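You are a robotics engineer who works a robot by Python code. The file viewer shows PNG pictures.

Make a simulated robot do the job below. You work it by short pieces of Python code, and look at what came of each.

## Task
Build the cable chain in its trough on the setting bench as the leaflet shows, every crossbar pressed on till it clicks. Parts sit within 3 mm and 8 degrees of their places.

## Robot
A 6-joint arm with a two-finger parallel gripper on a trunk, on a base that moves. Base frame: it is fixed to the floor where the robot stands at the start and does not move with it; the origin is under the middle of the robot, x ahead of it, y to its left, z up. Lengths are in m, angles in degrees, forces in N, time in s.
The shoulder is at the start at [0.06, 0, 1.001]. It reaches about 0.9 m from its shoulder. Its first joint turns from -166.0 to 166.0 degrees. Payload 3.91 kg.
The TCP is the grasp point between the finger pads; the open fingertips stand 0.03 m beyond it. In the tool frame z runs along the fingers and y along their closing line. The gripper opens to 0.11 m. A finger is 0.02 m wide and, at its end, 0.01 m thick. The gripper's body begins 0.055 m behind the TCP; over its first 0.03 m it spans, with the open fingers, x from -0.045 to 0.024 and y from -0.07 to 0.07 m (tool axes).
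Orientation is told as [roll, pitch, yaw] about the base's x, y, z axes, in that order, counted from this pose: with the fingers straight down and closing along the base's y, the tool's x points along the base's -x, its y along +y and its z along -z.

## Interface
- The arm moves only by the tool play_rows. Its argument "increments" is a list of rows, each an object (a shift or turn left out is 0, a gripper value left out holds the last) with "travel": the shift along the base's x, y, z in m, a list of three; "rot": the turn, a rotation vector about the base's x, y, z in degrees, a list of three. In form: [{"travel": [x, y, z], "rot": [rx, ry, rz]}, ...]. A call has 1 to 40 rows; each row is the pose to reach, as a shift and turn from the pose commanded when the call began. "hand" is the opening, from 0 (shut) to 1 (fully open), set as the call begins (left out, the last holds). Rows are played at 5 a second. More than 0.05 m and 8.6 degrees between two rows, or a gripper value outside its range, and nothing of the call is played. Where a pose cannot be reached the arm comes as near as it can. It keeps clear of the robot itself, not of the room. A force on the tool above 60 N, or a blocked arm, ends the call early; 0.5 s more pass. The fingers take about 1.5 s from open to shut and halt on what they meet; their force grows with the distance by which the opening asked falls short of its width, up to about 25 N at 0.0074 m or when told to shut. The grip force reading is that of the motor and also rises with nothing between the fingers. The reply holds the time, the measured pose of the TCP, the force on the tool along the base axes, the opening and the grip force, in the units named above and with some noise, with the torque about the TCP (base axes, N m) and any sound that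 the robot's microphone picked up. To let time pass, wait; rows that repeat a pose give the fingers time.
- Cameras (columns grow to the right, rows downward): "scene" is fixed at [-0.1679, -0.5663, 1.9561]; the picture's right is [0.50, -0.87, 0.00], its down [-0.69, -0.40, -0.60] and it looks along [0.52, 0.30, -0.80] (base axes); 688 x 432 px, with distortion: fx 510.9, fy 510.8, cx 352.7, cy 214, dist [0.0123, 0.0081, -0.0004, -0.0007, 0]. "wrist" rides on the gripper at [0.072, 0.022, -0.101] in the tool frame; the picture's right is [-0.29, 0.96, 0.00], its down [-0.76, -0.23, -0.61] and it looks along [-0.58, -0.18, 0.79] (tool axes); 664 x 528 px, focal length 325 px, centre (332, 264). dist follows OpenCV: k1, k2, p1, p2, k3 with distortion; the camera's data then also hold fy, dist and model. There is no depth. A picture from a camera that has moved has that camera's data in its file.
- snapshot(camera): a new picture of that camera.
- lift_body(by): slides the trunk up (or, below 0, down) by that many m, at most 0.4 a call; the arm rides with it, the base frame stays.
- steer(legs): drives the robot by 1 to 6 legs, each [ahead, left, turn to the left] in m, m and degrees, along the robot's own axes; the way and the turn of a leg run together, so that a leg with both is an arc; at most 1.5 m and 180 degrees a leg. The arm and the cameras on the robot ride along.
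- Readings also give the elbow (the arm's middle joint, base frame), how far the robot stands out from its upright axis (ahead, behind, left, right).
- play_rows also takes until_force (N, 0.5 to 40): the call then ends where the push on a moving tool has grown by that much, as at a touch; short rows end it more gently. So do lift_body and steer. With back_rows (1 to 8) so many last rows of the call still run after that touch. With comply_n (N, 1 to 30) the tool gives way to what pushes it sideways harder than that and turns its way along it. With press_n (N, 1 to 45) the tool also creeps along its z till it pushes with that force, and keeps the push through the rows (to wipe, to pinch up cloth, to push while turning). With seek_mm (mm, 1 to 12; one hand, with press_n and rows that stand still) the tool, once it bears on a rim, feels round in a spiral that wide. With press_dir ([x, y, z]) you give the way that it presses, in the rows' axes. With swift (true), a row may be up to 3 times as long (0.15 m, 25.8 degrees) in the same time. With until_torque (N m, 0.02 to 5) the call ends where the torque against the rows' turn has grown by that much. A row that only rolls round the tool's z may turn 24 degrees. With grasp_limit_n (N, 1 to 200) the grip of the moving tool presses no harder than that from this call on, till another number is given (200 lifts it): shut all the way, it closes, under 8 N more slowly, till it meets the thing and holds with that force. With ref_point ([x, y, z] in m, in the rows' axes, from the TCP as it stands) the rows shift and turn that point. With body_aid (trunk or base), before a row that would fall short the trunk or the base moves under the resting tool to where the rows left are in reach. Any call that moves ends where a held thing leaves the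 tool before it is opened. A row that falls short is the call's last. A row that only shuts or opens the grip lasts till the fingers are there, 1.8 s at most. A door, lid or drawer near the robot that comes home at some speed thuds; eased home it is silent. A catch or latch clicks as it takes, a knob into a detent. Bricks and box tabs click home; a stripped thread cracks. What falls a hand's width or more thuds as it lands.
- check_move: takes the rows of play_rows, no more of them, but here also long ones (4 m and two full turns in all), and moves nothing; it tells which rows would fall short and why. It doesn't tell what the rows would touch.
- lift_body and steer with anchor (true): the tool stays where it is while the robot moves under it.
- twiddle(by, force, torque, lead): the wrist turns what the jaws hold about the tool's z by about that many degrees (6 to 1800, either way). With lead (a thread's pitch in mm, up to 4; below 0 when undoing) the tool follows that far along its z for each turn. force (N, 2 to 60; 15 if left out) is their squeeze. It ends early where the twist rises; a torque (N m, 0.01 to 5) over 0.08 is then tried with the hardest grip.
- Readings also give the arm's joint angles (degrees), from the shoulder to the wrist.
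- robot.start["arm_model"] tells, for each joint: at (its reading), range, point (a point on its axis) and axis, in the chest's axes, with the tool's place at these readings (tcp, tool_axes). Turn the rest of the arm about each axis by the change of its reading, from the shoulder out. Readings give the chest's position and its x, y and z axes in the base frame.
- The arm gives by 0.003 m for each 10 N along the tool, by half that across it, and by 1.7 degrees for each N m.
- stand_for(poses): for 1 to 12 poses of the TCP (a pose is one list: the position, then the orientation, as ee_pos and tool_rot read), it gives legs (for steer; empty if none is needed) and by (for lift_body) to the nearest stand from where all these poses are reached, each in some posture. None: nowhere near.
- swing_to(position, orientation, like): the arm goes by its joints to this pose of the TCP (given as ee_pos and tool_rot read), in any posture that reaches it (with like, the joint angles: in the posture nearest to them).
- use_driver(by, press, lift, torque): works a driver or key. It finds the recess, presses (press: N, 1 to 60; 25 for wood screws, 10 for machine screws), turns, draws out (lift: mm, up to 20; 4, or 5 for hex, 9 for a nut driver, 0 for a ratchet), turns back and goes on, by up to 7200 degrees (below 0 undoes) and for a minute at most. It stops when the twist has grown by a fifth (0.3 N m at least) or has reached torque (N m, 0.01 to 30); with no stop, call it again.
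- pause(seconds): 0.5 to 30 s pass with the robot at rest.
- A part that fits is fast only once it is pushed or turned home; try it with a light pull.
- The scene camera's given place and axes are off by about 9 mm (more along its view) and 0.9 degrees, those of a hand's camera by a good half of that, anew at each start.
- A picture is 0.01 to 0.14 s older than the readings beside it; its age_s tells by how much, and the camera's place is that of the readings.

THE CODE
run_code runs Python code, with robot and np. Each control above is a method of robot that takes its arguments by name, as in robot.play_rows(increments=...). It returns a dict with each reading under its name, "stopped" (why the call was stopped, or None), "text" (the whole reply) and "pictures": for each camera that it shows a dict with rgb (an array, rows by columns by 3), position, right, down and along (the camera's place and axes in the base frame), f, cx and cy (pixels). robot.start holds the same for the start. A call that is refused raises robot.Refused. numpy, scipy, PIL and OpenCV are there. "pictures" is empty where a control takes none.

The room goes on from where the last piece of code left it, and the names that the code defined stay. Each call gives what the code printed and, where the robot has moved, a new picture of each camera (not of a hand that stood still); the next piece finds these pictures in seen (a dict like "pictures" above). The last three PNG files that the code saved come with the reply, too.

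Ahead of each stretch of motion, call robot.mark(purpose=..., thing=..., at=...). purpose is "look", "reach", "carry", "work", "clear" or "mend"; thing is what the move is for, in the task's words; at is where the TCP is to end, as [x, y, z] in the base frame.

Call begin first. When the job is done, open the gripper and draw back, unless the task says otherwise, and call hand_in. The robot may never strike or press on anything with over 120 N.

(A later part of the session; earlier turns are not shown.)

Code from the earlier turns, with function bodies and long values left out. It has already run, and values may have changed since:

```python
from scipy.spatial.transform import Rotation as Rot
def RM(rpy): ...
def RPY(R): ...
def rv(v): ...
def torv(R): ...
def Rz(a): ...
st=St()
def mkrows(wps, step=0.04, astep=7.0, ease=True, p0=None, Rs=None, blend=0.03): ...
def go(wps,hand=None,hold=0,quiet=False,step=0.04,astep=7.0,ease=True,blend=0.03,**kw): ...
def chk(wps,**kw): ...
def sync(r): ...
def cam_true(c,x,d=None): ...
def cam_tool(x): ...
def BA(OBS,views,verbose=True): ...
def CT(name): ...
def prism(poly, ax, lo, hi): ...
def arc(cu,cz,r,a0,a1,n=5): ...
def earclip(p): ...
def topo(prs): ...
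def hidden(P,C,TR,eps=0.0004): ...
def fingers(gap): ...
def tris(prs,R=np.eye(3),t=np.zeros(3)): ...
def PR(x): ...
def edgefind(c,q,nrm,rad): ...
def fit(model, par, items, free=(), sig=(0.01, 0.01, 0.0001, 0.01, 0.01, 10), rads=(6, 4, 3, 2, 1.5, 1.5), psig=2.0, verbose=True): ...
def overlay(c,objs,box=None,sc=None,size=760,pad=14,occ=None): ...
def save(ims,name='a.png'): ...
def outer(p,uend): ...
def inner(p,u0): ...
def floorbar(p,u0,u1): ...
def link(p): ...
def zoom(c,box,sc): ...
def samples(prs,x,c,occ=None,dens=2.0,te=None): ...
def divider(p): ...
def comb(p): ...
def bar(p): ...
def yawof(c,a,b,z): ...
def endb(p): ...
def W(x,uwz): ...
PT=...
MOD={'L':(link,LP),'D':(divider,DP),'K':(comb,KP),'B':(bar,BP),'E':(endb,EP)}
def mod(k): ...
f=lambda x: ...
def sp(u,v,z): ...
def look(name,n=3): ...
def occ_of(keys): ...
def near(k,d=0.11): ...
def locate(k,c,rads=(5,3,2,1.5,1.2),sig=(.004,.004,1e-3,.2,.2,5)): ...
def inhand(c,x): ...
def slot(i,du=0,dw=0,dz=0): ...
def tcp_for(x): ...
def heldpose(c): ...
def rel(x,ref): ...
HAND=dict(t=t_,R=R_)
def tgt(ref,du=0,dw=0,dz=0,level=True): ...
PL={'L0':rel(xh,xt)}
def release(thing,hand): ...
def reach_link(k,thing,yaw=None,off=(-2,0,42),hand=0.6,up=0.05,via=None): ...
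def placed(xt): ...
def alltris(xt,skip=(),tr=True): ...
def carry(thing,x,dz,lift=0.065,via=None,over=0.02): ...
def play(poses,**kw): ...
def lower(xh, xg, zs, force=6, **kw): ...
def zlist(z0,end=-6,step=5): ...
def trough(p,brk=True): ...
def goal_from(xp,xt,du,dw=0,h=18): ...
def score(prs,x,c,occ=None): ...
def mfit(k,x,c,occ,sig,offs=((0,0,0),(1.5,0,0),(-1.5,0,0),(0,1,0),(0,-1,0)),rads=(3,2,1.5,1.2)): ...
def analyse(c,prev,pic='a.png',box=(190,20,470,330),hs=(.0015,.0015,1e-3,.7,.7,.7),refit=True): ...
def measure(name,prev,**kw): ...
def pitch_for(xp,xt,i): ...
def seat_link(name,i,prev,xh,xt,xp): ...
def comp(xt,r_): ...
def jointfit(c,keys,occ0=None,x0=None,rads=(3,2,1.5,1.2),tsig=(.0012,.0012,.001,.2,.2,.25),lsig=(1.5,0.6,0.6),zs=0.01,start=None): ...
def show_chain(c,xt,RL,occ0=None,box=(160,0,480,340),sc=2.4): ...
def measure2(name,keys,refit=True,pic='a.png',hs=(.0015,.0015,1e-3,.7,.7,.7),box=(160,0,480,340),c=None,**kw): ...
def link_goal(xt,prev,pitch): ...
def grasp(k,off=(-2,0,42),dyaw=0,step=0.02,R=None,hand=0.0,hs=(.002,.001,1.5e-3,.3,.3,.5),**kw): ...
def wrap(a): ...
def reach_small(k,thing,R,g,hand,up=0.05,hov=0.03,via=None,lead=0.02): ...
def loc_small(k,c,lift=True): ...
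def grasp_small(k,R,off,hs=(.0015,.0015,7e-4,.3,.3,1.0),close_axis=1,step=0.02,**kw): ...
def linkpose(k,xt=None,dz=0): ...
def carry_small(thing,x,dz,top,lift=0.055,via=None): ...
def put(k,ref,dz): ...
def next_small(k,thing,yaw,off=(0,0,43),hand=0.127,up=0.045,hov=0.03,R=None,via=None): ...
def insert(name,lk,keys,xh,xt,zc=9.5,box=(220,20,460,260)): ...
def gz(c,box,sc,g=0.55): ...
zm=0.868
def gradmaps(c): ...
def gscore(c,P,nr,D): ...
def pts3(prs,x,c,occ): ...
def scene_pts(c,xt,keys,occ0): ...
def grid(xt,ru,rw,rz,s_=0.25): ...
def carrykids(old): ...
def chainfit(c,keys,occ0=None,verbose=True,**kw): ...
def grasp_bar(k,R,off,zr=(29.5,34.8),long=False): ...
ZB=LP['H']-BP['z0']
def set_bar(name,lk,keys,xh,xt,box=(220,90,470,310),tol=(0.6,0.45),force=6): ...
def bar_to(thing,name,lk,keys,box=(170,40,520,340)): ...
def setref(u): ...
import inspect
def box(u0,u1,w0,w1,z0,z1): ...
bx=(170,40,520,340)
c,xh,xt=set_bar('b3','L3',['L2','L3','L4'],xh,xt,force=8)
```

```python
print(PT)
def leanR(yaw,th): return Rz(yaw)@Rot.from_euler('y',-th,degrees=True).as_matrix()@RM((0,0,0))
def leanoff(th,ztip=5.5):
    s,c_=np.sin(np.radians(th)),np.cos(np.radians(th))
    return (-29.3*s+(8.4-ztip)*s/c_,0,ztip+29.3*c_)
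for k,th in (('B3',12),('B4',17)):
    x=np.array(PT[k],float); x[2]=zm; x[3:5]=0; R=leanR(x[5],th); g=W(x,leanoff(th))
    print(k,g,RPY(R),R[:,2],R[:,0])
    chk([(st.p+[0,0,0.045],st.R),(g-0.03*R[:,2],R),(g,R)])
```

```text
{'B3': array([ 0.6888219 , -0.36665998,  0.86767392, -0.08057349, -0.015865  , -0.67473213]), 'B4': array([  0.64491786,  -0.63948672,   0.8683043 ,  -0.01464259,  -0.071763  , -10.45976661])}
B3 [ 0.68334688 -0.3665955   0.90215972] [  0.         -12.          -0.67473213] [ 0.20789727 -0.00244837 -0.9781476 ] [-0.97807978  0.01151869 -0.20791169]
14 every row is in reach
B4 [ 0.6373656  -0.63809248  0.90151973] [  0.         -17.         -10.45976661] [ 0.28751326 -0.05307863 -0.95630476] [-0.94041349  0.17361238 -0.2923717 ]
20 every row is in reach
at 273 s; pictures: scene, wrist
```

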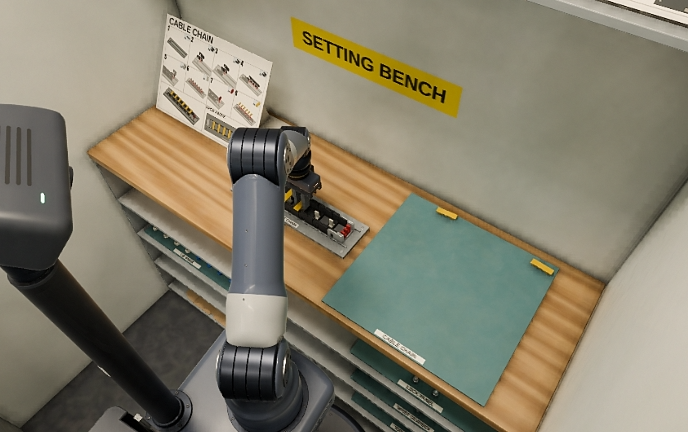

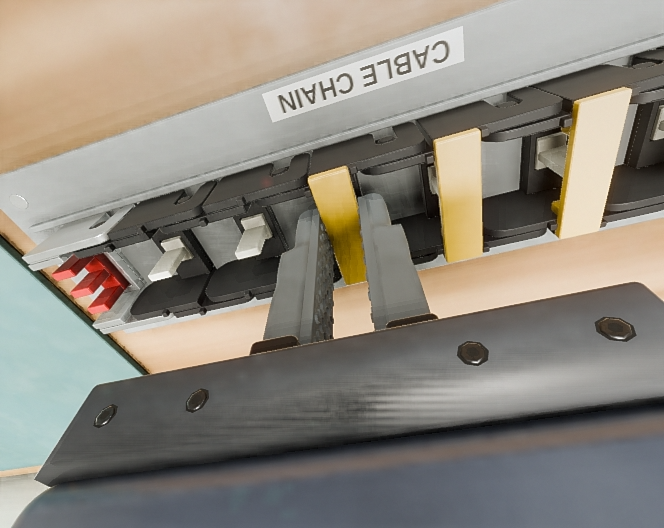

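```python
PL['Bd']=PL['L3']+np.array([0,0,ZB,0,0,0])
release('fourth crossbar',0.24)
r=go([(st.p+[0,0,0.035],st.R)],step=0.025,quiet=True)
def reach_lean(k,thing,th,hand=0.64,hov=0.028):
    x=np.array(PT[k],float); x[2]=zm; x[3:5]=0; R=leanR(x[5],th); g=W(x,leanoff(th))
    robot.mark(purpose='reach',thing=thing,at=g.round(3).tolist())
    h=g-hov*R[:,2]; d=st.p-h; d[2]=0; d/=np.linalg.norm(d); b=h+d*0.025; b[2]=0.958
    r=go([(b,R),(h,R)],hand=hand,blend=0.015)
    c=look('h'+k); x=loc_small(k,c); save([overlay(c,[(mod(k),x)],size=500)],'c.png'); return c,x
c,x=reach_lean('B3','fifth crossbar',12)
```

```text
t 278.0 pos [0.6781, -0.365, 0.9307] rot [0.1, -12.0, -0.8] F [-0.1, 0.2, -0.6] M [0.03, 0.0, -0.03] gap 0.0701 grip 0.1 stop None q [10.9, 64.1, 0.0, 48.0, 2.6, 56.3, -11.6]
   >> joints allow a turn about the tool's z of: [180.0, -160.0]
seen tcp [ 677.9 -365.5  928.1] [  0.1  -11.83  -0.87] err to cmd [ 0.4  1.  -1.5] [ 0.1   0.17 -0.18]
B3 scores [(0.853, [-2.3, 0.8, -0.1]), (0.853, [-2.3, 0.8, -0.1]), (0.853, [-2.3, 0.8, -0.1]), (0.853, [-2.3, 0.8, -0.1]), (0.391, [-0.1, 0.8, -0.2])]
B3 [ 686.5 -365.8  867.2] [-0.1 -0.3 -0.7]
at 278 s; pictures: scene, wrist, c.png
```

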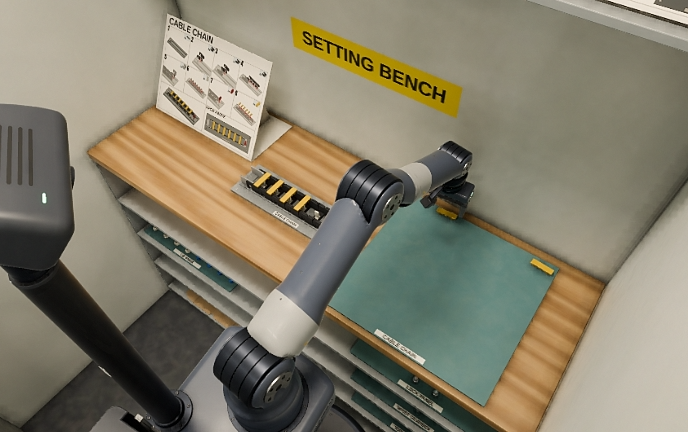

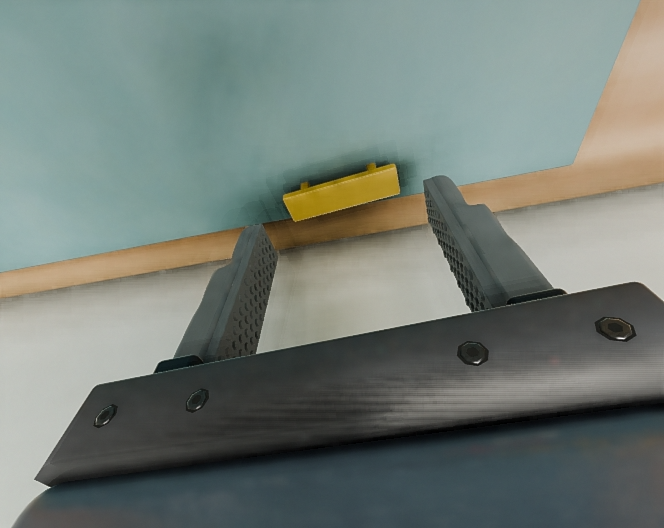

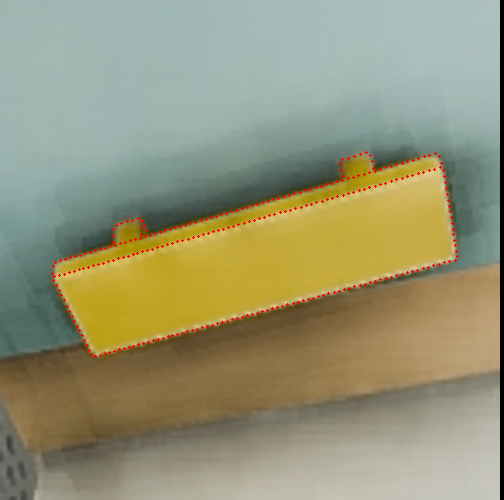

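```python
def grasp_long(k,th,ztip=5.2):
    x=np.array(PT[k],float); x[3:5]=0; off=leanoff(th,ztip); R=leanR(x[5],th); g=W(x,off); oc=occ_of(near(k))
    r=go([(g,R)],step=0.015,quiet=True,until_force=6)
    print(r['stopped'])
    for it in range(2):
        c=look('o'+k)
        x=mfit(k,x,c,oc,(.002,.002,1e-3,.15,.15,1.5),offs=((0,0,0),(1.5,0,0),(-1.5,0,0),(0,1.5,0),(0,-1.5,0),(0,0,2),(0,0,-2)))
        e=PR(x).T@(c['tp']-x[:3])*1000-np.array(off); print('grasp error',e.round(2),'force',r['force'])
        if -2.0<e[2]<1.1 and abs(e[1])<2.5: break
        r=go([(st.p-PR(x)@e/1000,st.R)],quiet=True)
    t_,R_=inhand(c,x); print('before closing',(t_*1000).round(2)); im0=overlay(c,[(mod(k),x)],size=600,pad=22)
    r=go([(st.p,st.R)],hand=0.0)
    c=look('g'+k); Rn=R.T@PR(np.r_[0,0,0,0,0,PT[k][5]])
    t_=t_.copy(); t_[1]=0; HAND.update(t=t_,R=Rn,k=k,t0=t_.copy()); del PT[k]
    xh=mfit(k,heldpose(c),c,oc,(.0015,.0015,1e-3,.4,.4,.7),offs=((0,0,0),(0.8,0,0),(-0.8,0,0),(0,1,0),(0,-1,0)),rads=(3,2,1.5,1.2))
    t1,R1=inhand(c,xh); print('in hand',(t1*1000).round(2),torv(R1@Rn.T).round(2)); HAND.update(t=t1,R=R1,Rn=Rn)
    save([im0,overlay(c,[(mod(k),xh)],size=600,pad=22)],'b.png'); return c,xh
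c,xh=grasp_long('B3',12)
```

```text
None
seen tcp [ 680.4 -367.4  901.9] [ -0.23 -12.02  -0.72] err to cmd [-0.8 -1.7  0.8] [-0.23 -0.02 -0.05]
B3 scores [(0.837, [1.1, -0.7, 0.3]), (0.837, [1.1, -0.7, 0.3]), (0.837, [1.1, -0.7, 0.3]), (0.836, [1.1, -0.7, 0.4]), (0.729, [0.4, 0.4, 1.1]), (0.34, [-1.7, -0.8, 0.2]), (0.34, [-0.3, -0.6, -1.4])]
grasp error [-1.58 -0.94  0.55] force [0.1, -0.4, 0.1]
before closing [ 0.06  1.15 35.1 ]
t 280.5 pos [0.6797, -0.3674, 0.9023] rot [-0.3, -12.3, -0.6] F [1.1, -0.1, 2.1] M [-0.06, -0.04, 0.0] gap 0.0558 grip 24.6 stop None q [10.9, 66.5, 0.0, 48.2, 2.4, 53.0, -11.7]
   >> mean force: [0.3, -0.19, 1.4]
   >> joints allow a turn about the tool's z of: [180.0, -160.0]
seen tcp [ 680.2 -367.7  903.3] [ -0.23 -12.35  -0.75] err to cmd [-0.1 -0.3  1.4] [-0.01 -0.32 -0.04]
B3 scores [(0.811, [0.3, -0.1, -0.6]), (0.81, [0.3, -0.0, -0.6]), (0.81, [0.3, -0.0, -0.5]), (0.81, [0.3, -0.0, -0.5]), (0.8, [-0.1, -0.2, -0.1])]
in hand [-0.15 -0.05 35.72] [-0.29 -1.36  0.24]
at 281 s; pictures: scene, wrist, b.png
```

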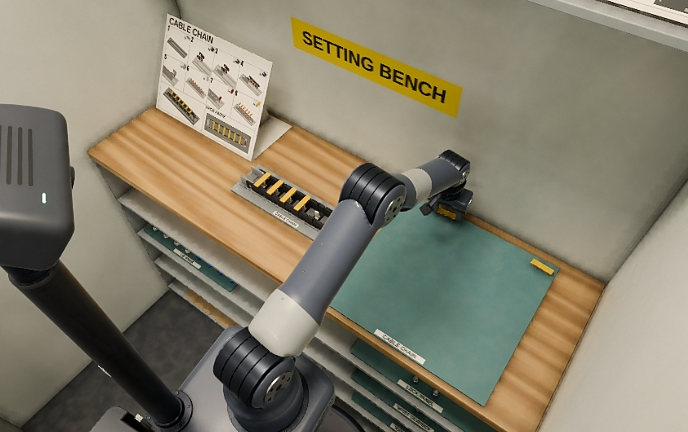

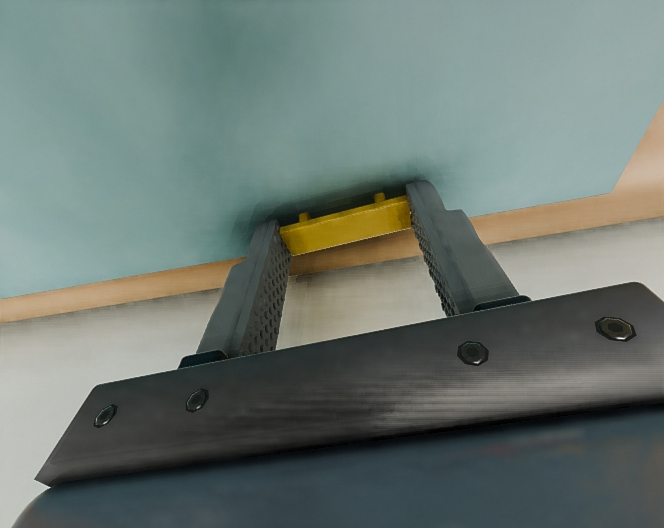

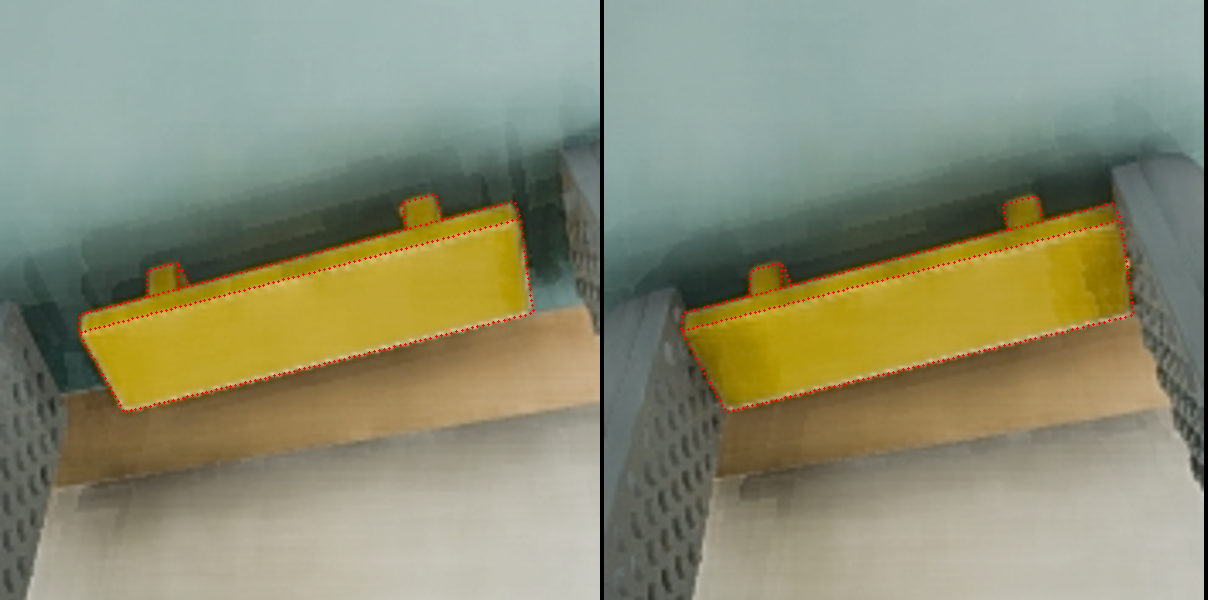

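```python
setref(190)
def bar_to_long(thing,name,lk,keys,bx=(170,40,520,340)):
    HAND['R']=HAND['Rn']@Rz(180); HAND['t'][1]=0
    x=linkpose(lk,dz=ZB); p0,_=tcp_for(x); p,R=tcp_for(tgt(x,dz=11.5)); b,_=tcp_for(tgt(x,dz=30))
    robot.mark(purpose='carry',thing=thing,at=p0.round(3).tolist())
    a=st.p-0.06*st.R[:,2]
    rows,out=mkrows([(a,st.R),(b,R)],blend=0.018)
    poses=out+[(b+(p-b)*(i+1)/2,R) for i in range(2)]
    rr=[{'travel':[float(v) for v in q-st.p],'rot':[float(v) for v in torv(Q@st.R.T)]} for q,Q in poses]
    t=robot.check_move(increments=rr)['text']; print(len(rr),t,RPY(R)); assert 'every row' in t
    r=play(poses)
    c=look(name); xh=mfit('B',heldpose(c),c,None,(.001,.001,7e-4,.3,.3,.3),offs=((0,0,0),(0.8,0,0),(-0.8,0,0),(0,0,1),(0,0,-1)))
    t1,R1=inhand(c,xh); print('in hand',(t1*1000).round(2),torv(R1@HAND['R'].T).round(2)); HAND['t1']=t1; HAND['R1']=R1
    c,xh,xt=measure2(name,keys,refit=False,box=bx,c=c)
    print('held in link',rel(xh,linkpose(lk,xt)).round(2)); return c,xh,xt
c,xh,xt=bar_to_long('fifth crossbar','b4','L4',['L3','L4','L5'])
```

```text
18 every row is in reach [  0.         -12.          83.90007661]
t 285.1 pos [0.5013, -0.0754, 0.9426] rot [0.0, -11.9, 83.8] F [0.3, -0.6, -0.4] M [-0.01, 0.0, -0.02] gap 0.0558 grip 25.2 stop None q [-15.7, 45.2, 0.0, 83.1, 15.1, 48.2, -78.1]
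   >> joints allow a turn about the tool's z of: [250.0, -90.0]
seen tcp [502.8 -74.7 942.9] [  0.22 -11.89  83.74] err to cmd [-0.   0.3  0.6] [-0.09  0.23 -0.12]
B scores [(0.654, [-0.5, 0.1, -0.5]), (0.653, [-0.6, 0.1, -0.6]), (0.653, [-0.5, 0.1, -0.5]), (0.651, [-0.4, 0.1, -0.4]), (0.649, [-0.3, 0.1, -0.3])]
in hand [-0.51 -0.1  36.28] [-0.14 -0.42  0.16]
score 0.533 trough [-1.98  1.15  0.07 -0.07 -0.15 -0.03] {'L3': [142.22, 0.08, -0.26], 'L4': [190.08, 0.49, 0.04], 'L5': [238.31, 0.75, 0.24]}
held in trough [192.23  -0.67  35.93  -0.15   0.03   0.17]
held in link [ 2.05 -1.12 35.92 -0.22 -0.11  0.13]
at 285 s; pictures: scene, wrist, a.png
```

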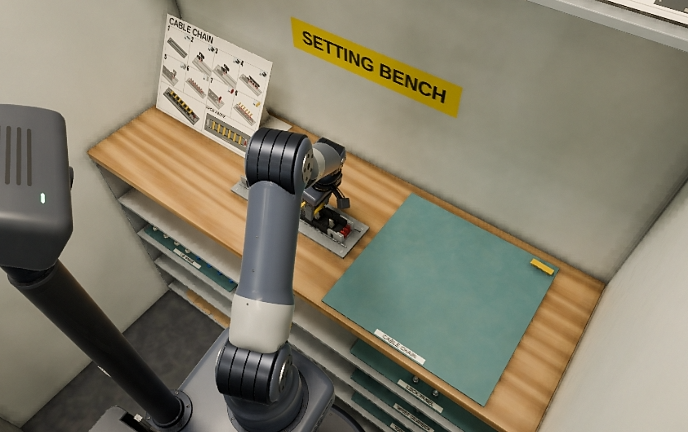

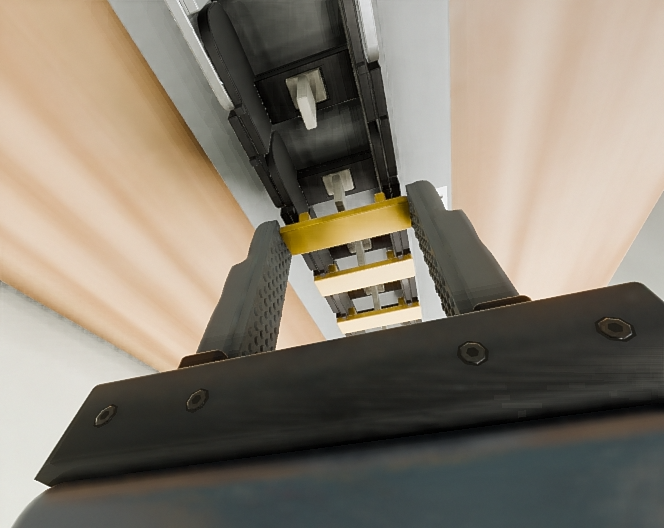

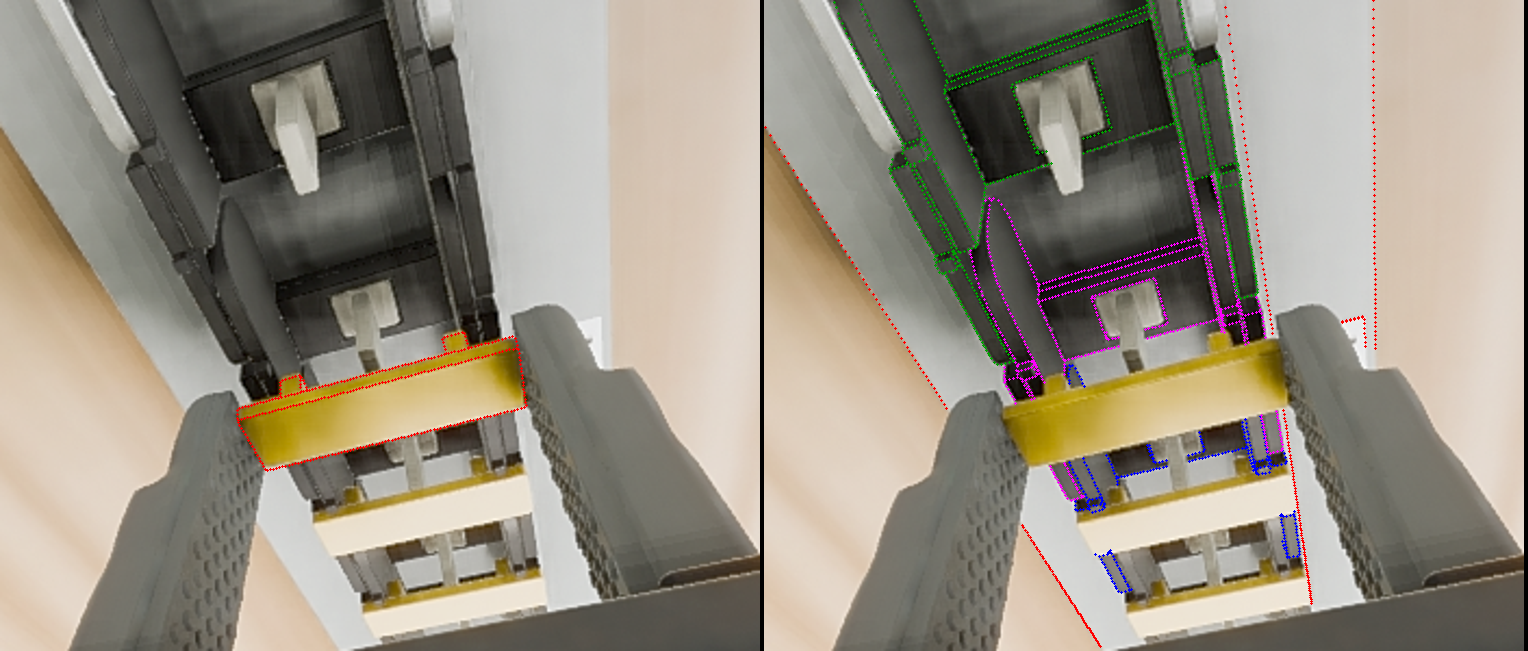

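```python
HAND['t']=np.array([-0.0005,-0.00005,0.0363]); xh=heldpose(c)
robot.mark(purpose='work',thing='fifth crossbar',at=tcp_for(linkpose('L4',xt,dz=ZB))[0].round(3).tolist())
c,xh,xt=set_bar('b4','L4',['L3','L4','L5'],xh,xt,force=8,box=(220,110,470,330))
```

```text
e [ 1.6  -1.08 35.43 -0.22 -0.11  0.13]
t 286.0 pos [0.5027, -0.0741, 0.94] rot [0.1, -11.9, 83.8] F [0.0, 0.3, -1.4] M [-0.02, 0.01, 0.01] gap 0.0558 grip 24.9 stop None q [-15.7, 45.7, 0.0, 82.7, 15.1, 48.2, -78.0]
   >> joints allow a turn about the tool's z of: [250.0, -90.0]
seen tcp [503.  -75.  940.2] [  0.23 -11.85  83.71] err to cmd [-1.  -1.7 -0.6] [-0.12  0.24  0.1 ]
score 0.548 trough [-1.01  0.31 -1.48 -0.16 -0.29 -0.16] {'L3': [141.91, -0.2, -0.22], 'L4': [189.97, 0.28, 0.12], 'L5': [238.26, 0.61, 0.39]}
held in trough [191.15   0.76  33.76  -0.06   0.14   0.27]
e [ 1.01  0.58 33.75 -0.22 -0.15  0.15]
t 286.5 pos [0.5024, -0.0725, 0.94] rot [-0.1, -12.2, 83.8] F [-0.3, 0.0, 0.4] M [0.01, -0.02, 0.0] gap 0.0558 grip 25.1 stop None q [-15.9, 45.5, 0.0, 83.2, 15.4, 47.4, -78.2]
   >> joints allow a turn about the tool's z of: [250.0, -90.0]
seen tcp [502.4 -73.2 939.1] [ -0.07 -12.03  83.76] err to cmd [ 0.1  0.8 -0.6] [ 0.02 -0.07  0.14]
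score 0.529 trough [-1.03  0.38 -1.58 -0.16 -0.28 -0.1 ] {'L3': [142.18, 0.03, -0.16], 'L4': [189.99, 0.42, 0.11], 'L5': [238.26, 0.7, 0.31]}
held in trough [189.32  -0.05  32.82   0.24   0.31   0.2 ]
e [-0.84 -0.37 32.8   0.07  0.03  0.09]
t 288.2 pos [0.503, -0.0728, 0.9344] rot [-0.1, -12.2, 83.8] F [-0.6, 0.7, 3.1] M [0.02, 0.09, 0.0] gap 0.0558 grip 24.8 stop stopped in row 6: the force on the tool changed by as much as was asked; the commanded pose now lies on the row's line, as far along as the tool got q [-15.7, 46.2, 0.0, 83.0, 15.5, 47.1, -78.5]
   >> joints allow a turn about the tool's z of: [250.0, -90.0]
   >> stopped in row 6: the force on the tool changed by as much as was asked; the commanded pose now lies on the row's line, as far along as the tool got
seen tcp [503.6 -73.9 933.4] [ -0.06 -12.05  83.81] err to cmd [ 0.6 -1.1 -1. ] [-0.14  0.06  0.02]
score 0.535 trough [-1.37  0.39 -2.5  -0.06 -0.33 -0.14] {'L3': [141.9, 0.45, 0.3], 'L4': [190.5, 1.08, 0.07], 'L5': [238.24, 0.92, 0.26]}
held in trough [190.23   1.41  27.91   0.11   0.38   0.31]
held in link [-0.44  0.36 27.89  0.06  0.05  0.24]
at 288 s; pictures: scene, wrist, a.png
```

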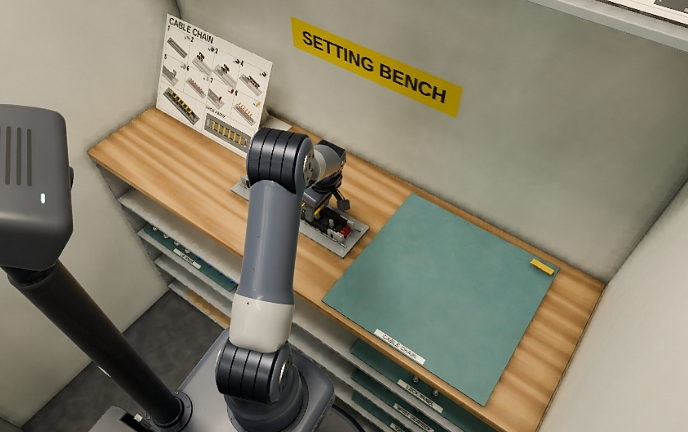

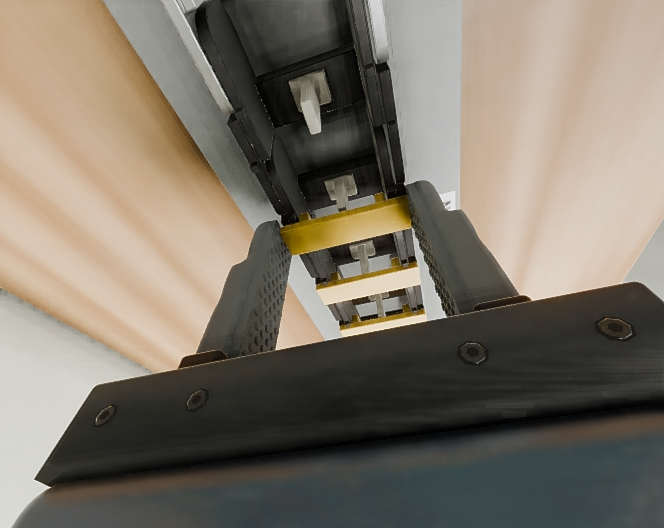

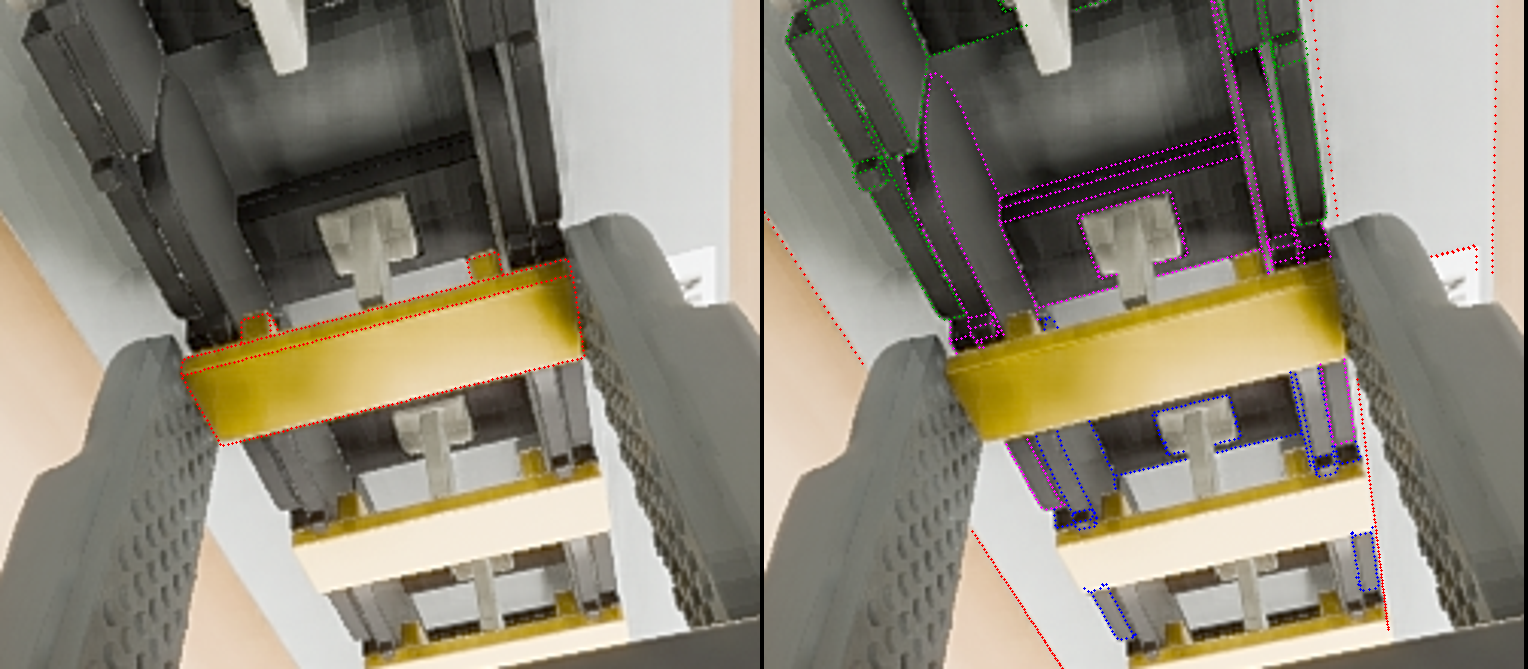

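```python
print(MOD['L'][1]); print(MOD['B'][1])
r=robot.snapshot(camera='wrist')
from PIL import Image
im=c['rgb'] if 'rgb' in c else r['pictures']['wrist']['rgb']
im=np.asarray(im).astype(np.uint8)
g=(255*(im/255.)**0.6).astype(np.uint8)
A=Image.fromarray(g[195:265,260:330]).resize((700,700),Image.BICUBIC); B=Image.fromarray(g[170:240,360:430]).resize((700,700),Image.BICUBIC)
o=Image.new('RGB',(1400,700)); o.paste(A,(0,0)); o.paste(B,(700,0)); o.save('z.png')
```

```text
{'H': np.float64(31.08167059787539), 'wi0': np.float64(20.0398650536211), 'wi1': np.float64(23.732050491602315), 'wo0': np.float64(24.42294893491714), 'wo1': np.float64(28.08896719765512), 'ue': np.float64(36.48167517341455), 'us': np.float64(-38.54153753262516), 'r': np.float64(10.599744846970992), 'rs': np.float64(5.238191357802126), 'ui': np.float64(-9.336592376450314), 'uo': np.float64(7.951040379980222), 'uf': np.float64(9.302655379869542), 'hf': np.float64(7.146993147568105), 'pu': np.float64(6.664290575290307), 'pw': np.float64(7.774183686670836), 'pz': 3.0, 'pin': np.float64(22.7684113110197), 'pr': np.float64(3.656381180833897), 'pl': np.float64(27.690915680442647), 'zp': np.float64(15.308780974672722), 'sl': np.float64(-24.78089794486154), 'sr': np.float64(4.6679843643931), 'ch': np.float64(2.3086631043000088), 'nb': np.float64(9.870110291940556), 'nh': 2.3}
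{'u': np.float64(7.944008549312615), 'w': np.float64(28.199140388058634), 'z0': np.float64(6.686026503619359), 'H': np.float64(10.143833976878309), 'lu': np.float64(6.793487808402576), 'l0': np.float64(15.013267813557608), 'l1': np.float64(19.42802541341467)}
at 288 s; pictures: z.png
```

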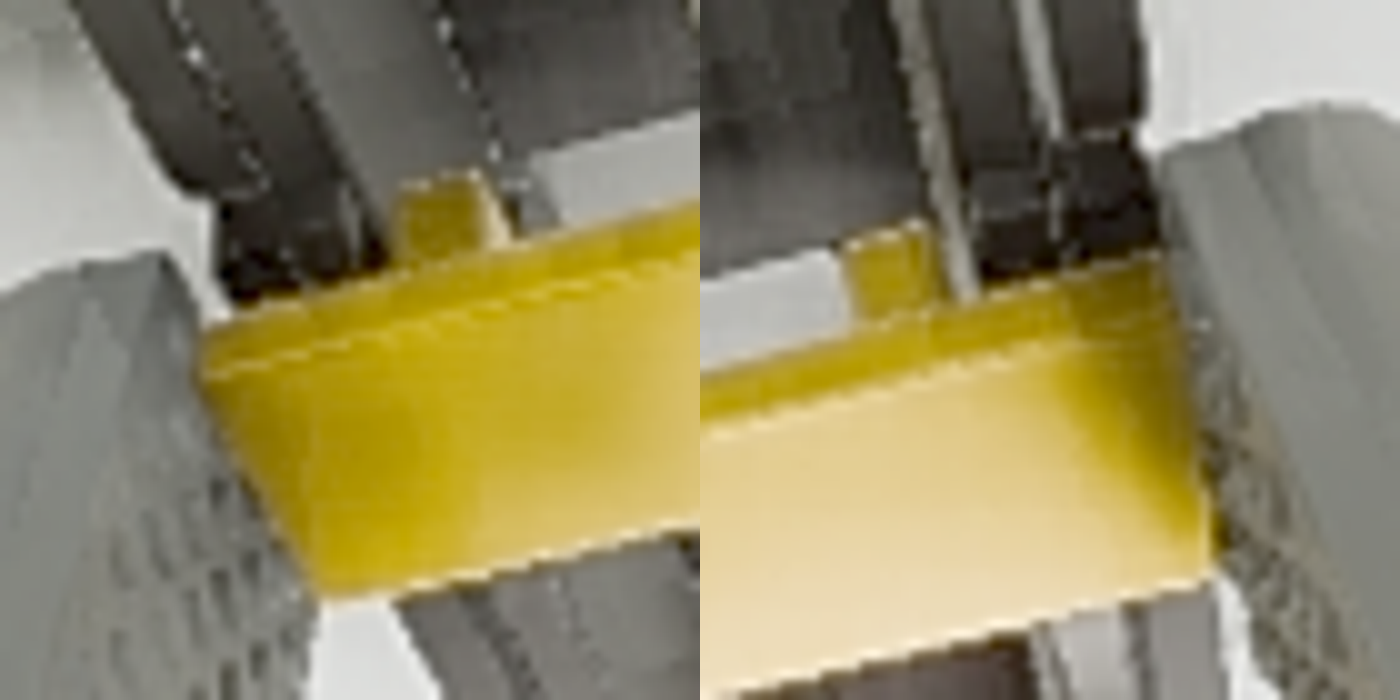

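```python
def over_bar(thing,lk,xt,hand=0.6,ztip=43.5):
    xl=linkpose(lk,xt); Ru=RM((0,0,xl[5]+180)); p=W(tgt(xl),(0,0,ztip+29.3))
    robot.mark(purpose='reach',thing=thing,at=p.round(3).tolist())
    tip=st.p+st.R[:,2]*0.0293; w=torv(Ru@st.R.T); tip1=p+Ru[:,2]*0.0293
    poses=[(st.p,st.R)]
    for f_,g_ in ((0.45,0.25),(0.85,0.7),(1,1)):
        R=rv(w*g_)@st.R; poses.append((tip+(tip1-tip)*f_-R[:,2]*0.0293,R))
    return play(poses,hand=hand)
def loose_bar(name,lk,keys,bx=(220,110,470,330)):
    c=look(name); xt,RL=chainfit(c,keys,None); xl=linkpose(lk,xt)
    xb=mfit('B',tgt(xl,dz=ZB+0.5),c,alltris(xt),(.001,.001,1.5e-3,2,1.5,1),offs=((0,0,0),(0.8,0,0),(-0.8,0,0),(0,0,1.5),(0,0,3)))
    print('bar in link',rel(xb,xl).round(2))
    save([overlay(c,[(mod('B'),xb)],box=bx,sc=760/(bx[2]-bx[0]),occ=alltris(xt)),show_chain(c,xt,RL,tris(mod('B'),PR(xb),xb[:3]),box=bx,sc=760/(bx[2]-bx[0]))],'a.png')
    return c,xb,xt
r=over_bar('fifth crossbar','L4',xt)
c,xb,xt=loose_bar('b4r','L4',['L3','L4','L5'])
```

```text
t 289.6 pos [0.5034, -0.0648, 0.9431] rot [0.0, -0.1, 83.4] F [-1.1, 0.0, -0.4] M [0.03, 0.0, 0.04] gap 0.0656 grip 0.0 stop None q [-21.2, 47.3, 0.0, 77.9, 0.0, 54.6, -62.4]
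   >> joints allow a turn about the tool's z of: [230.0, -110.0]
seen tcp [503.4 -64.4 942.1] [ 0.    0.03 83.38] err to cmd [-0.8  1.9 -0.8] [-0.03  0.01 -0.19]
score 0.498 trough [-1.27 -1.24 -0.94 -0.21 -0.01  0.01] {'L3': [142.12, 0.72, 0.27], 'L4': [190.0, 0.87, 0.1], 'L5': [237.62, 0.76, 0.01]}
B scores [(0.743, [-0.4, 0.4, 1.0]), (0.743, [-0.4, 0.4, 0.9]), (0.743, [-0.4, 0.4, 1.0]), (0.743, [-0.3, 0.4, 1.1]), (0.569, [-0.1, 0.2, 1.3])]
bar in link [-0.41  0.4  25.86 -0.55  0.85  0.02]
at 290 s; pictures: scene, wrist, a.png
```

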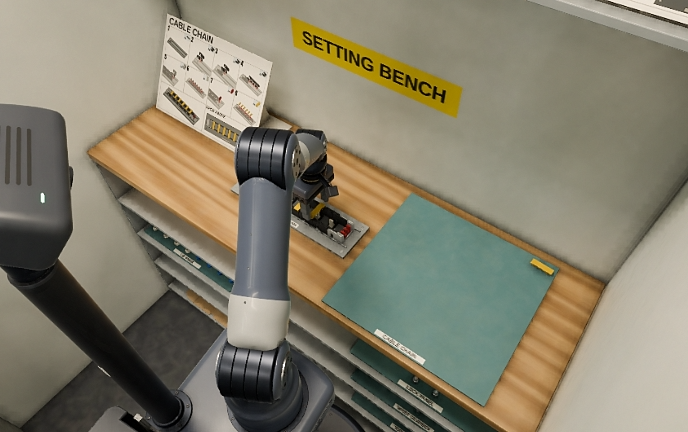

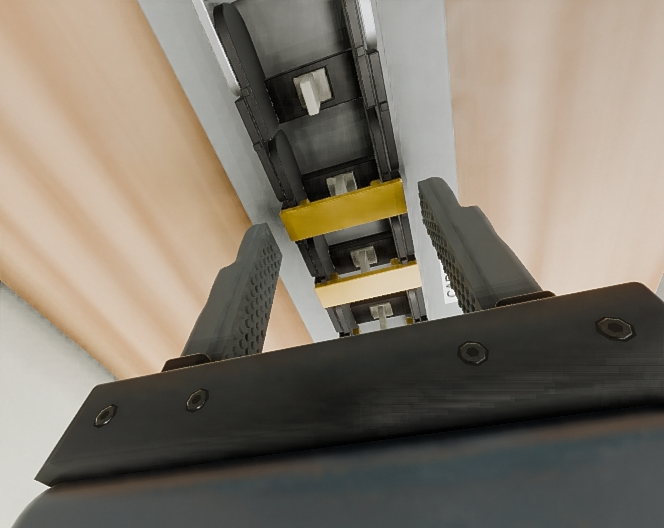

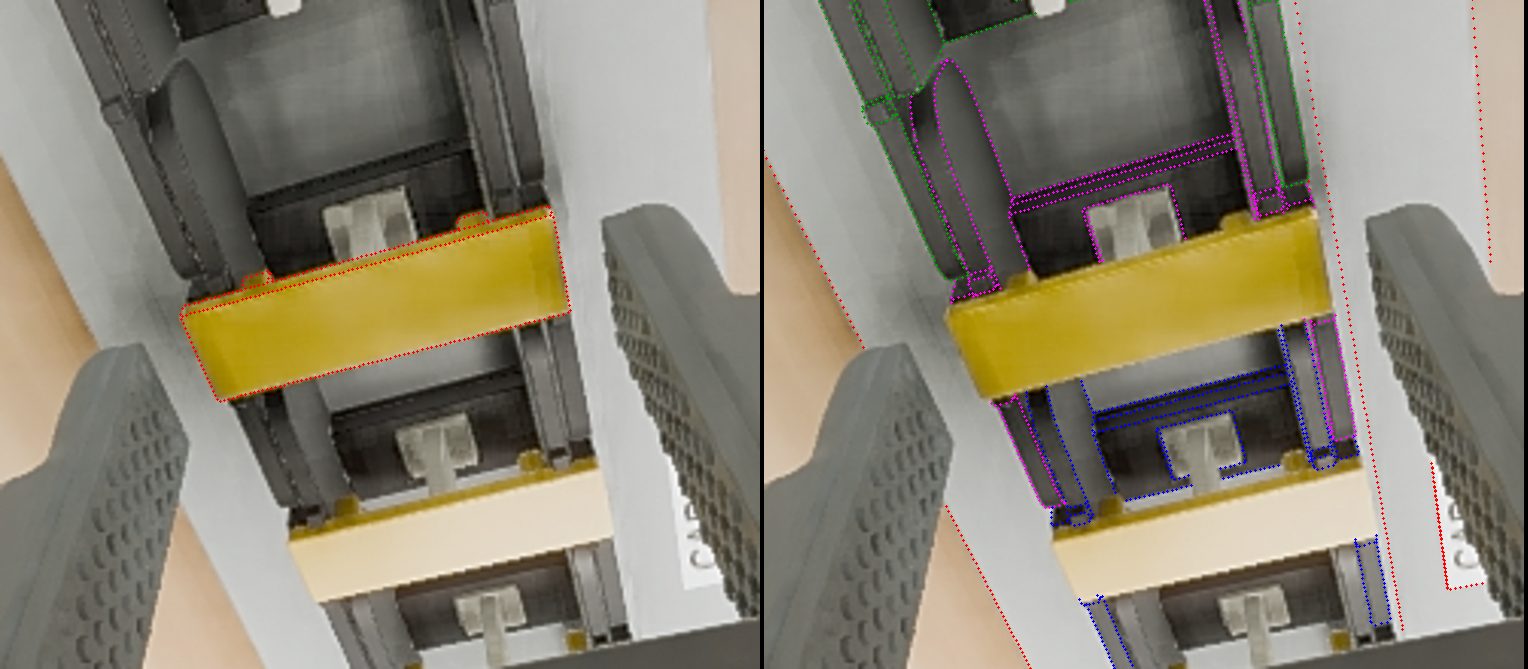

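```python
def press_bar(thing,lk,xt,force=10,hand=0.22):
    xl=tgt(linkpose(lk,xt)); Ru=RM((0,0,xl[5]+180)); P=lambda z:(W(xl,(0,0,z+29.3)),Ru)
    robot.mark(purpose='work',thing=thing,at=P(34.5)[0].round(3).tolist())
    return play([(st.p,st.R),P(40),P(37),P(34),P(31),P(28)],hand=hand,until_force=force)
r=press_bar('fifth crossbar','L4',xt)
c=look('b4p'); print('tips over link base',rel(np.r_[c['tp']+c['tR'][:,2]*0.0293,0,0,0],linkpose('L4',xt))[:3].round(2))
```

```text
t 291.8 pos [0.5039, -0.0672, 0.939] rot [-0.3, -0.1, 84.0] F [-0.7, -0.9, 2.3] M [-0.03, 0.06, -0.03] gap 0.0245 grip 0.1 stop stopped in row 5: the force on the tool changed by as much as was asked; the commanded pose now lies on the row's line, as far along as the tool got q [-21.0, 47.7, 0.0, 78.2, 0.0, 53.8, -63.1]
   >> joints allow a turn about the tool's z of: [230.0, -110.0]
   >> heard: snap
   >> stopped in row 5: the force on the tool changed by as much as was asked; the commanded pose now lies on the row's line, as far along as the tool got
seen tcp [504.9 -67.2 936.8] [-0.2   0.01 83.86] err to cmd [ 1.  -0.  -2.2] [-0.1   0.11 -0.14]
tips over link base [ 1.25  2.27 36.87]
at 292 s; pictures: scene, wrist
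```

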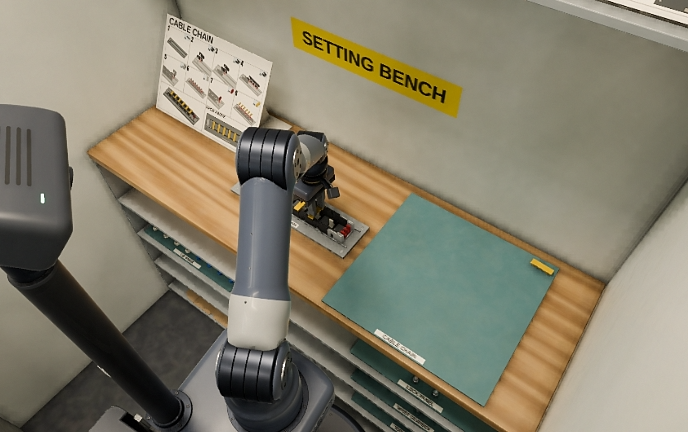

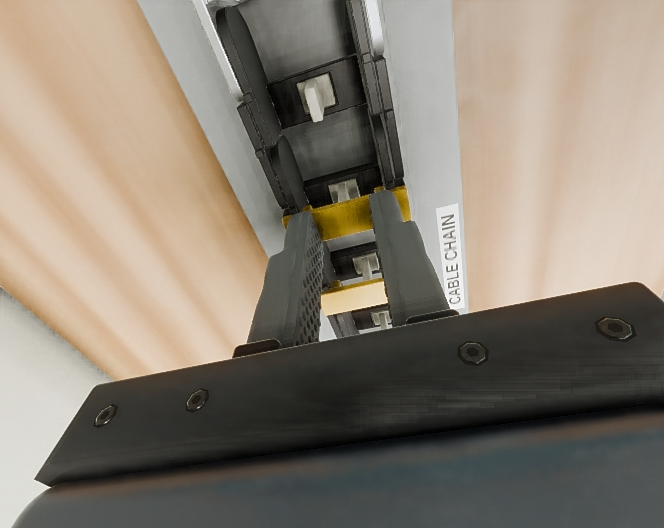

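```python
PL['Be']=PL['L4']+np.array([0,0,ZB,0,0,0])
s=seen['scene']
def hit(px,z=0.867):
    d=np.array(s['along'])+np.array(s['right'])*(px[0]-s['cx'])/s['f']+np.array(s['down'])*(px[1]-s['cy'])/s['f']
    o=np.array(s['position']); return o+d*(z-o[2])/d[2]
for n,px in (('corner',(605,283)),('side',(543,430)),('B4',(542,267))): print(n,hit(px).round(3))
```

```text
corner [ 0.663 -0.793  0.867]
side [ 0.258 -0.766  0.867]
B4 [ 0.631 -0.647  0.867]
at 292 s; pictures: none, as the robot has not moved
```

```python
k='B4'; th=17
x=np.array(PT[k],float); x[2]=zm; x[3:5]=0; R=leanR(x[5],th); g=W(x,leanoff(th))
robot.mark(purpose='reach',thing='sixth crossbar',at=g.round(3).tolist())
h=g-0.028*R[:,2]; d=st.p-h; d[2]=0; d/=np.linalg.norm(d); b=h+d*0.025; b[2]=0.958
wp=[(st.p+[0,0,0.04],st.R),(b,R),(h,R)]
rows,_=mkrows(wp,blend=0.015); t=robot.check_move(increments=rows)['text']; print(len(rows),t); assert 'every row' in t
r=go(wp,hand=0.64,blend=0.015)
c=look('h'+k); x=loc_small(k,c); save([overlay(c,[(mod(k),x)],size=500)],'c.png')
```

```text
18 every row is in reach
t 296.4 pos [0.6294, -0.6362, 0.9323] rot [-0.2, -17.1, -10.1] F [0.2, 0.3, 0.6] M [0.02, 0.01, 0.03] gap 0.0703 grip 0.1 stop None q [34.9, 72.1, 0.0, 31.9, 8.0, 60.5, -28.0]
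   >> joints allow a turn about the tool's z of: [200.0, -140.0]
seen tcp [ 629.3 -635.5  931. ] [ -0.1  -17.06 -10.2 ] err to cmd [-0.   1.1  2.7] [-0.11 -0.05  0.23]
B4 scores [(0.8, [1.6, 0.1, 1.0]), (0.8, [1.6, 0.1, 1.0]), (0.8, [1.6, 0.1, 1.0]), (0.8, [1.6, 0.1, 1.0]), (0.343, [-1.2, 0.0, 0.8])]
B4 [ 646.5 -639.7  868.3] [  0.   -0.4 -10.8]
at 296 s; pictures: scene, wrist, c.png
```

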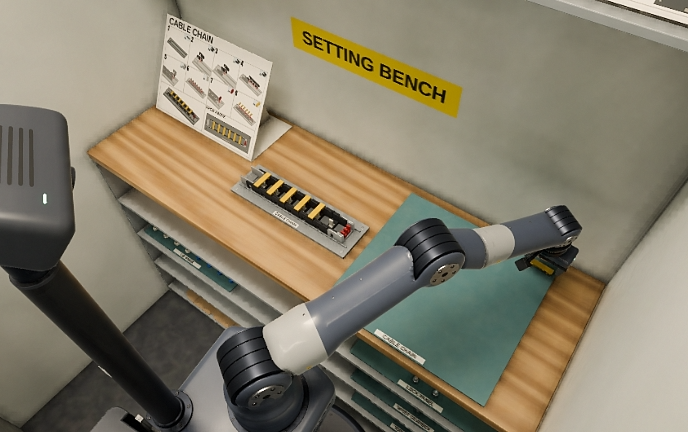

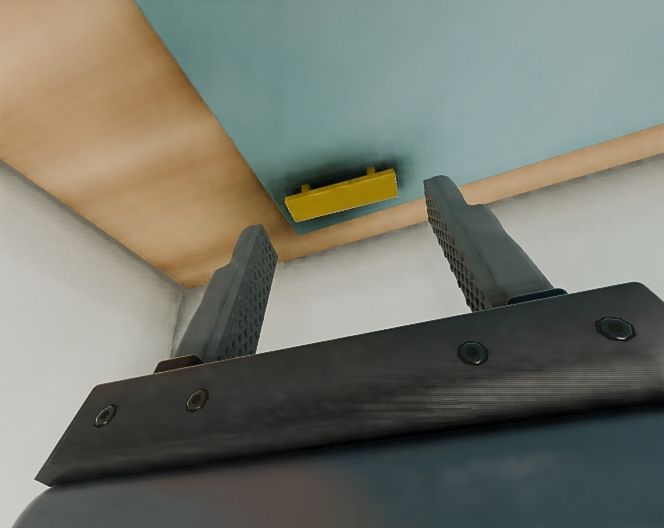

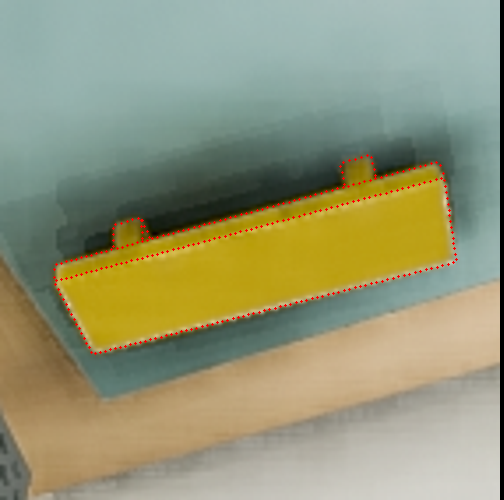

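```python
c,xh=grasp_long('B4',17,ztip=5.9)
```

```text
None
seen tcp [ 638.9 -640.4  901.9] [ -0.19 -16.85 -11.2 ] err to cmd [ 0.  -2.1 -0.3] [-0.15  0.18 -0.45]
B4 scores [(0.751, [0.3, -1.3, 0.8]), (0.751, [0.3, -1.3, 0.8]), (0.725, [-0.8, -0.8, 1.8]), (0.723, [-1.0, -0.7, 2.0]), (0.632, [3.6, 2.1, -2.7]), (0.355, [-1.6, -1.1, -0.8]), (0.323, [-3.1, -0.4, 0.8])]
grasp error [ 0.35 -0.75 -1.06] force [-0.5, 0.3, -0.1]
before closing [ 2.14  0.96 33.61]
t 299.2 pos [0.6375, -0.6393, 0.9002] rot [0.1, -17.1, -11.2] F [-0.1, -0.4, 0.4] M [0.0, 0.0, -0.02] gap 0.0557 grip 25.3 stop None q [34.7, 76.8, 0.0, 27.5, 7.9, 60.3, -26.7]
   >> mean force: [-0.14, 0.06, 0.35]
   >> joints allow a turn about the tool's z of: [200.0, -140.0]
seen tcp [ 638.  -640.7  901.2] [  0.14 -16.96 -11.26] err to cmd [-0.9 -0.4 -0.7] [ 0.29 -0.16  0.03]
B4 scores [(0.751, [0.7, -0.1, -0.5]), (0.75, [0.7, -0.1, -0.5]), (0.748, [0.6, -0.0, -0.4]), (0.746, [-0.2, -0.2, 0.3]), (0.744, [0.3, 0.1, -0.1])]
in hand [ 1.6  -0.06 34.3 ] [-0.16 -1.6  -0.14]
at 299 s; pictures: scene, wrist, b.png
```

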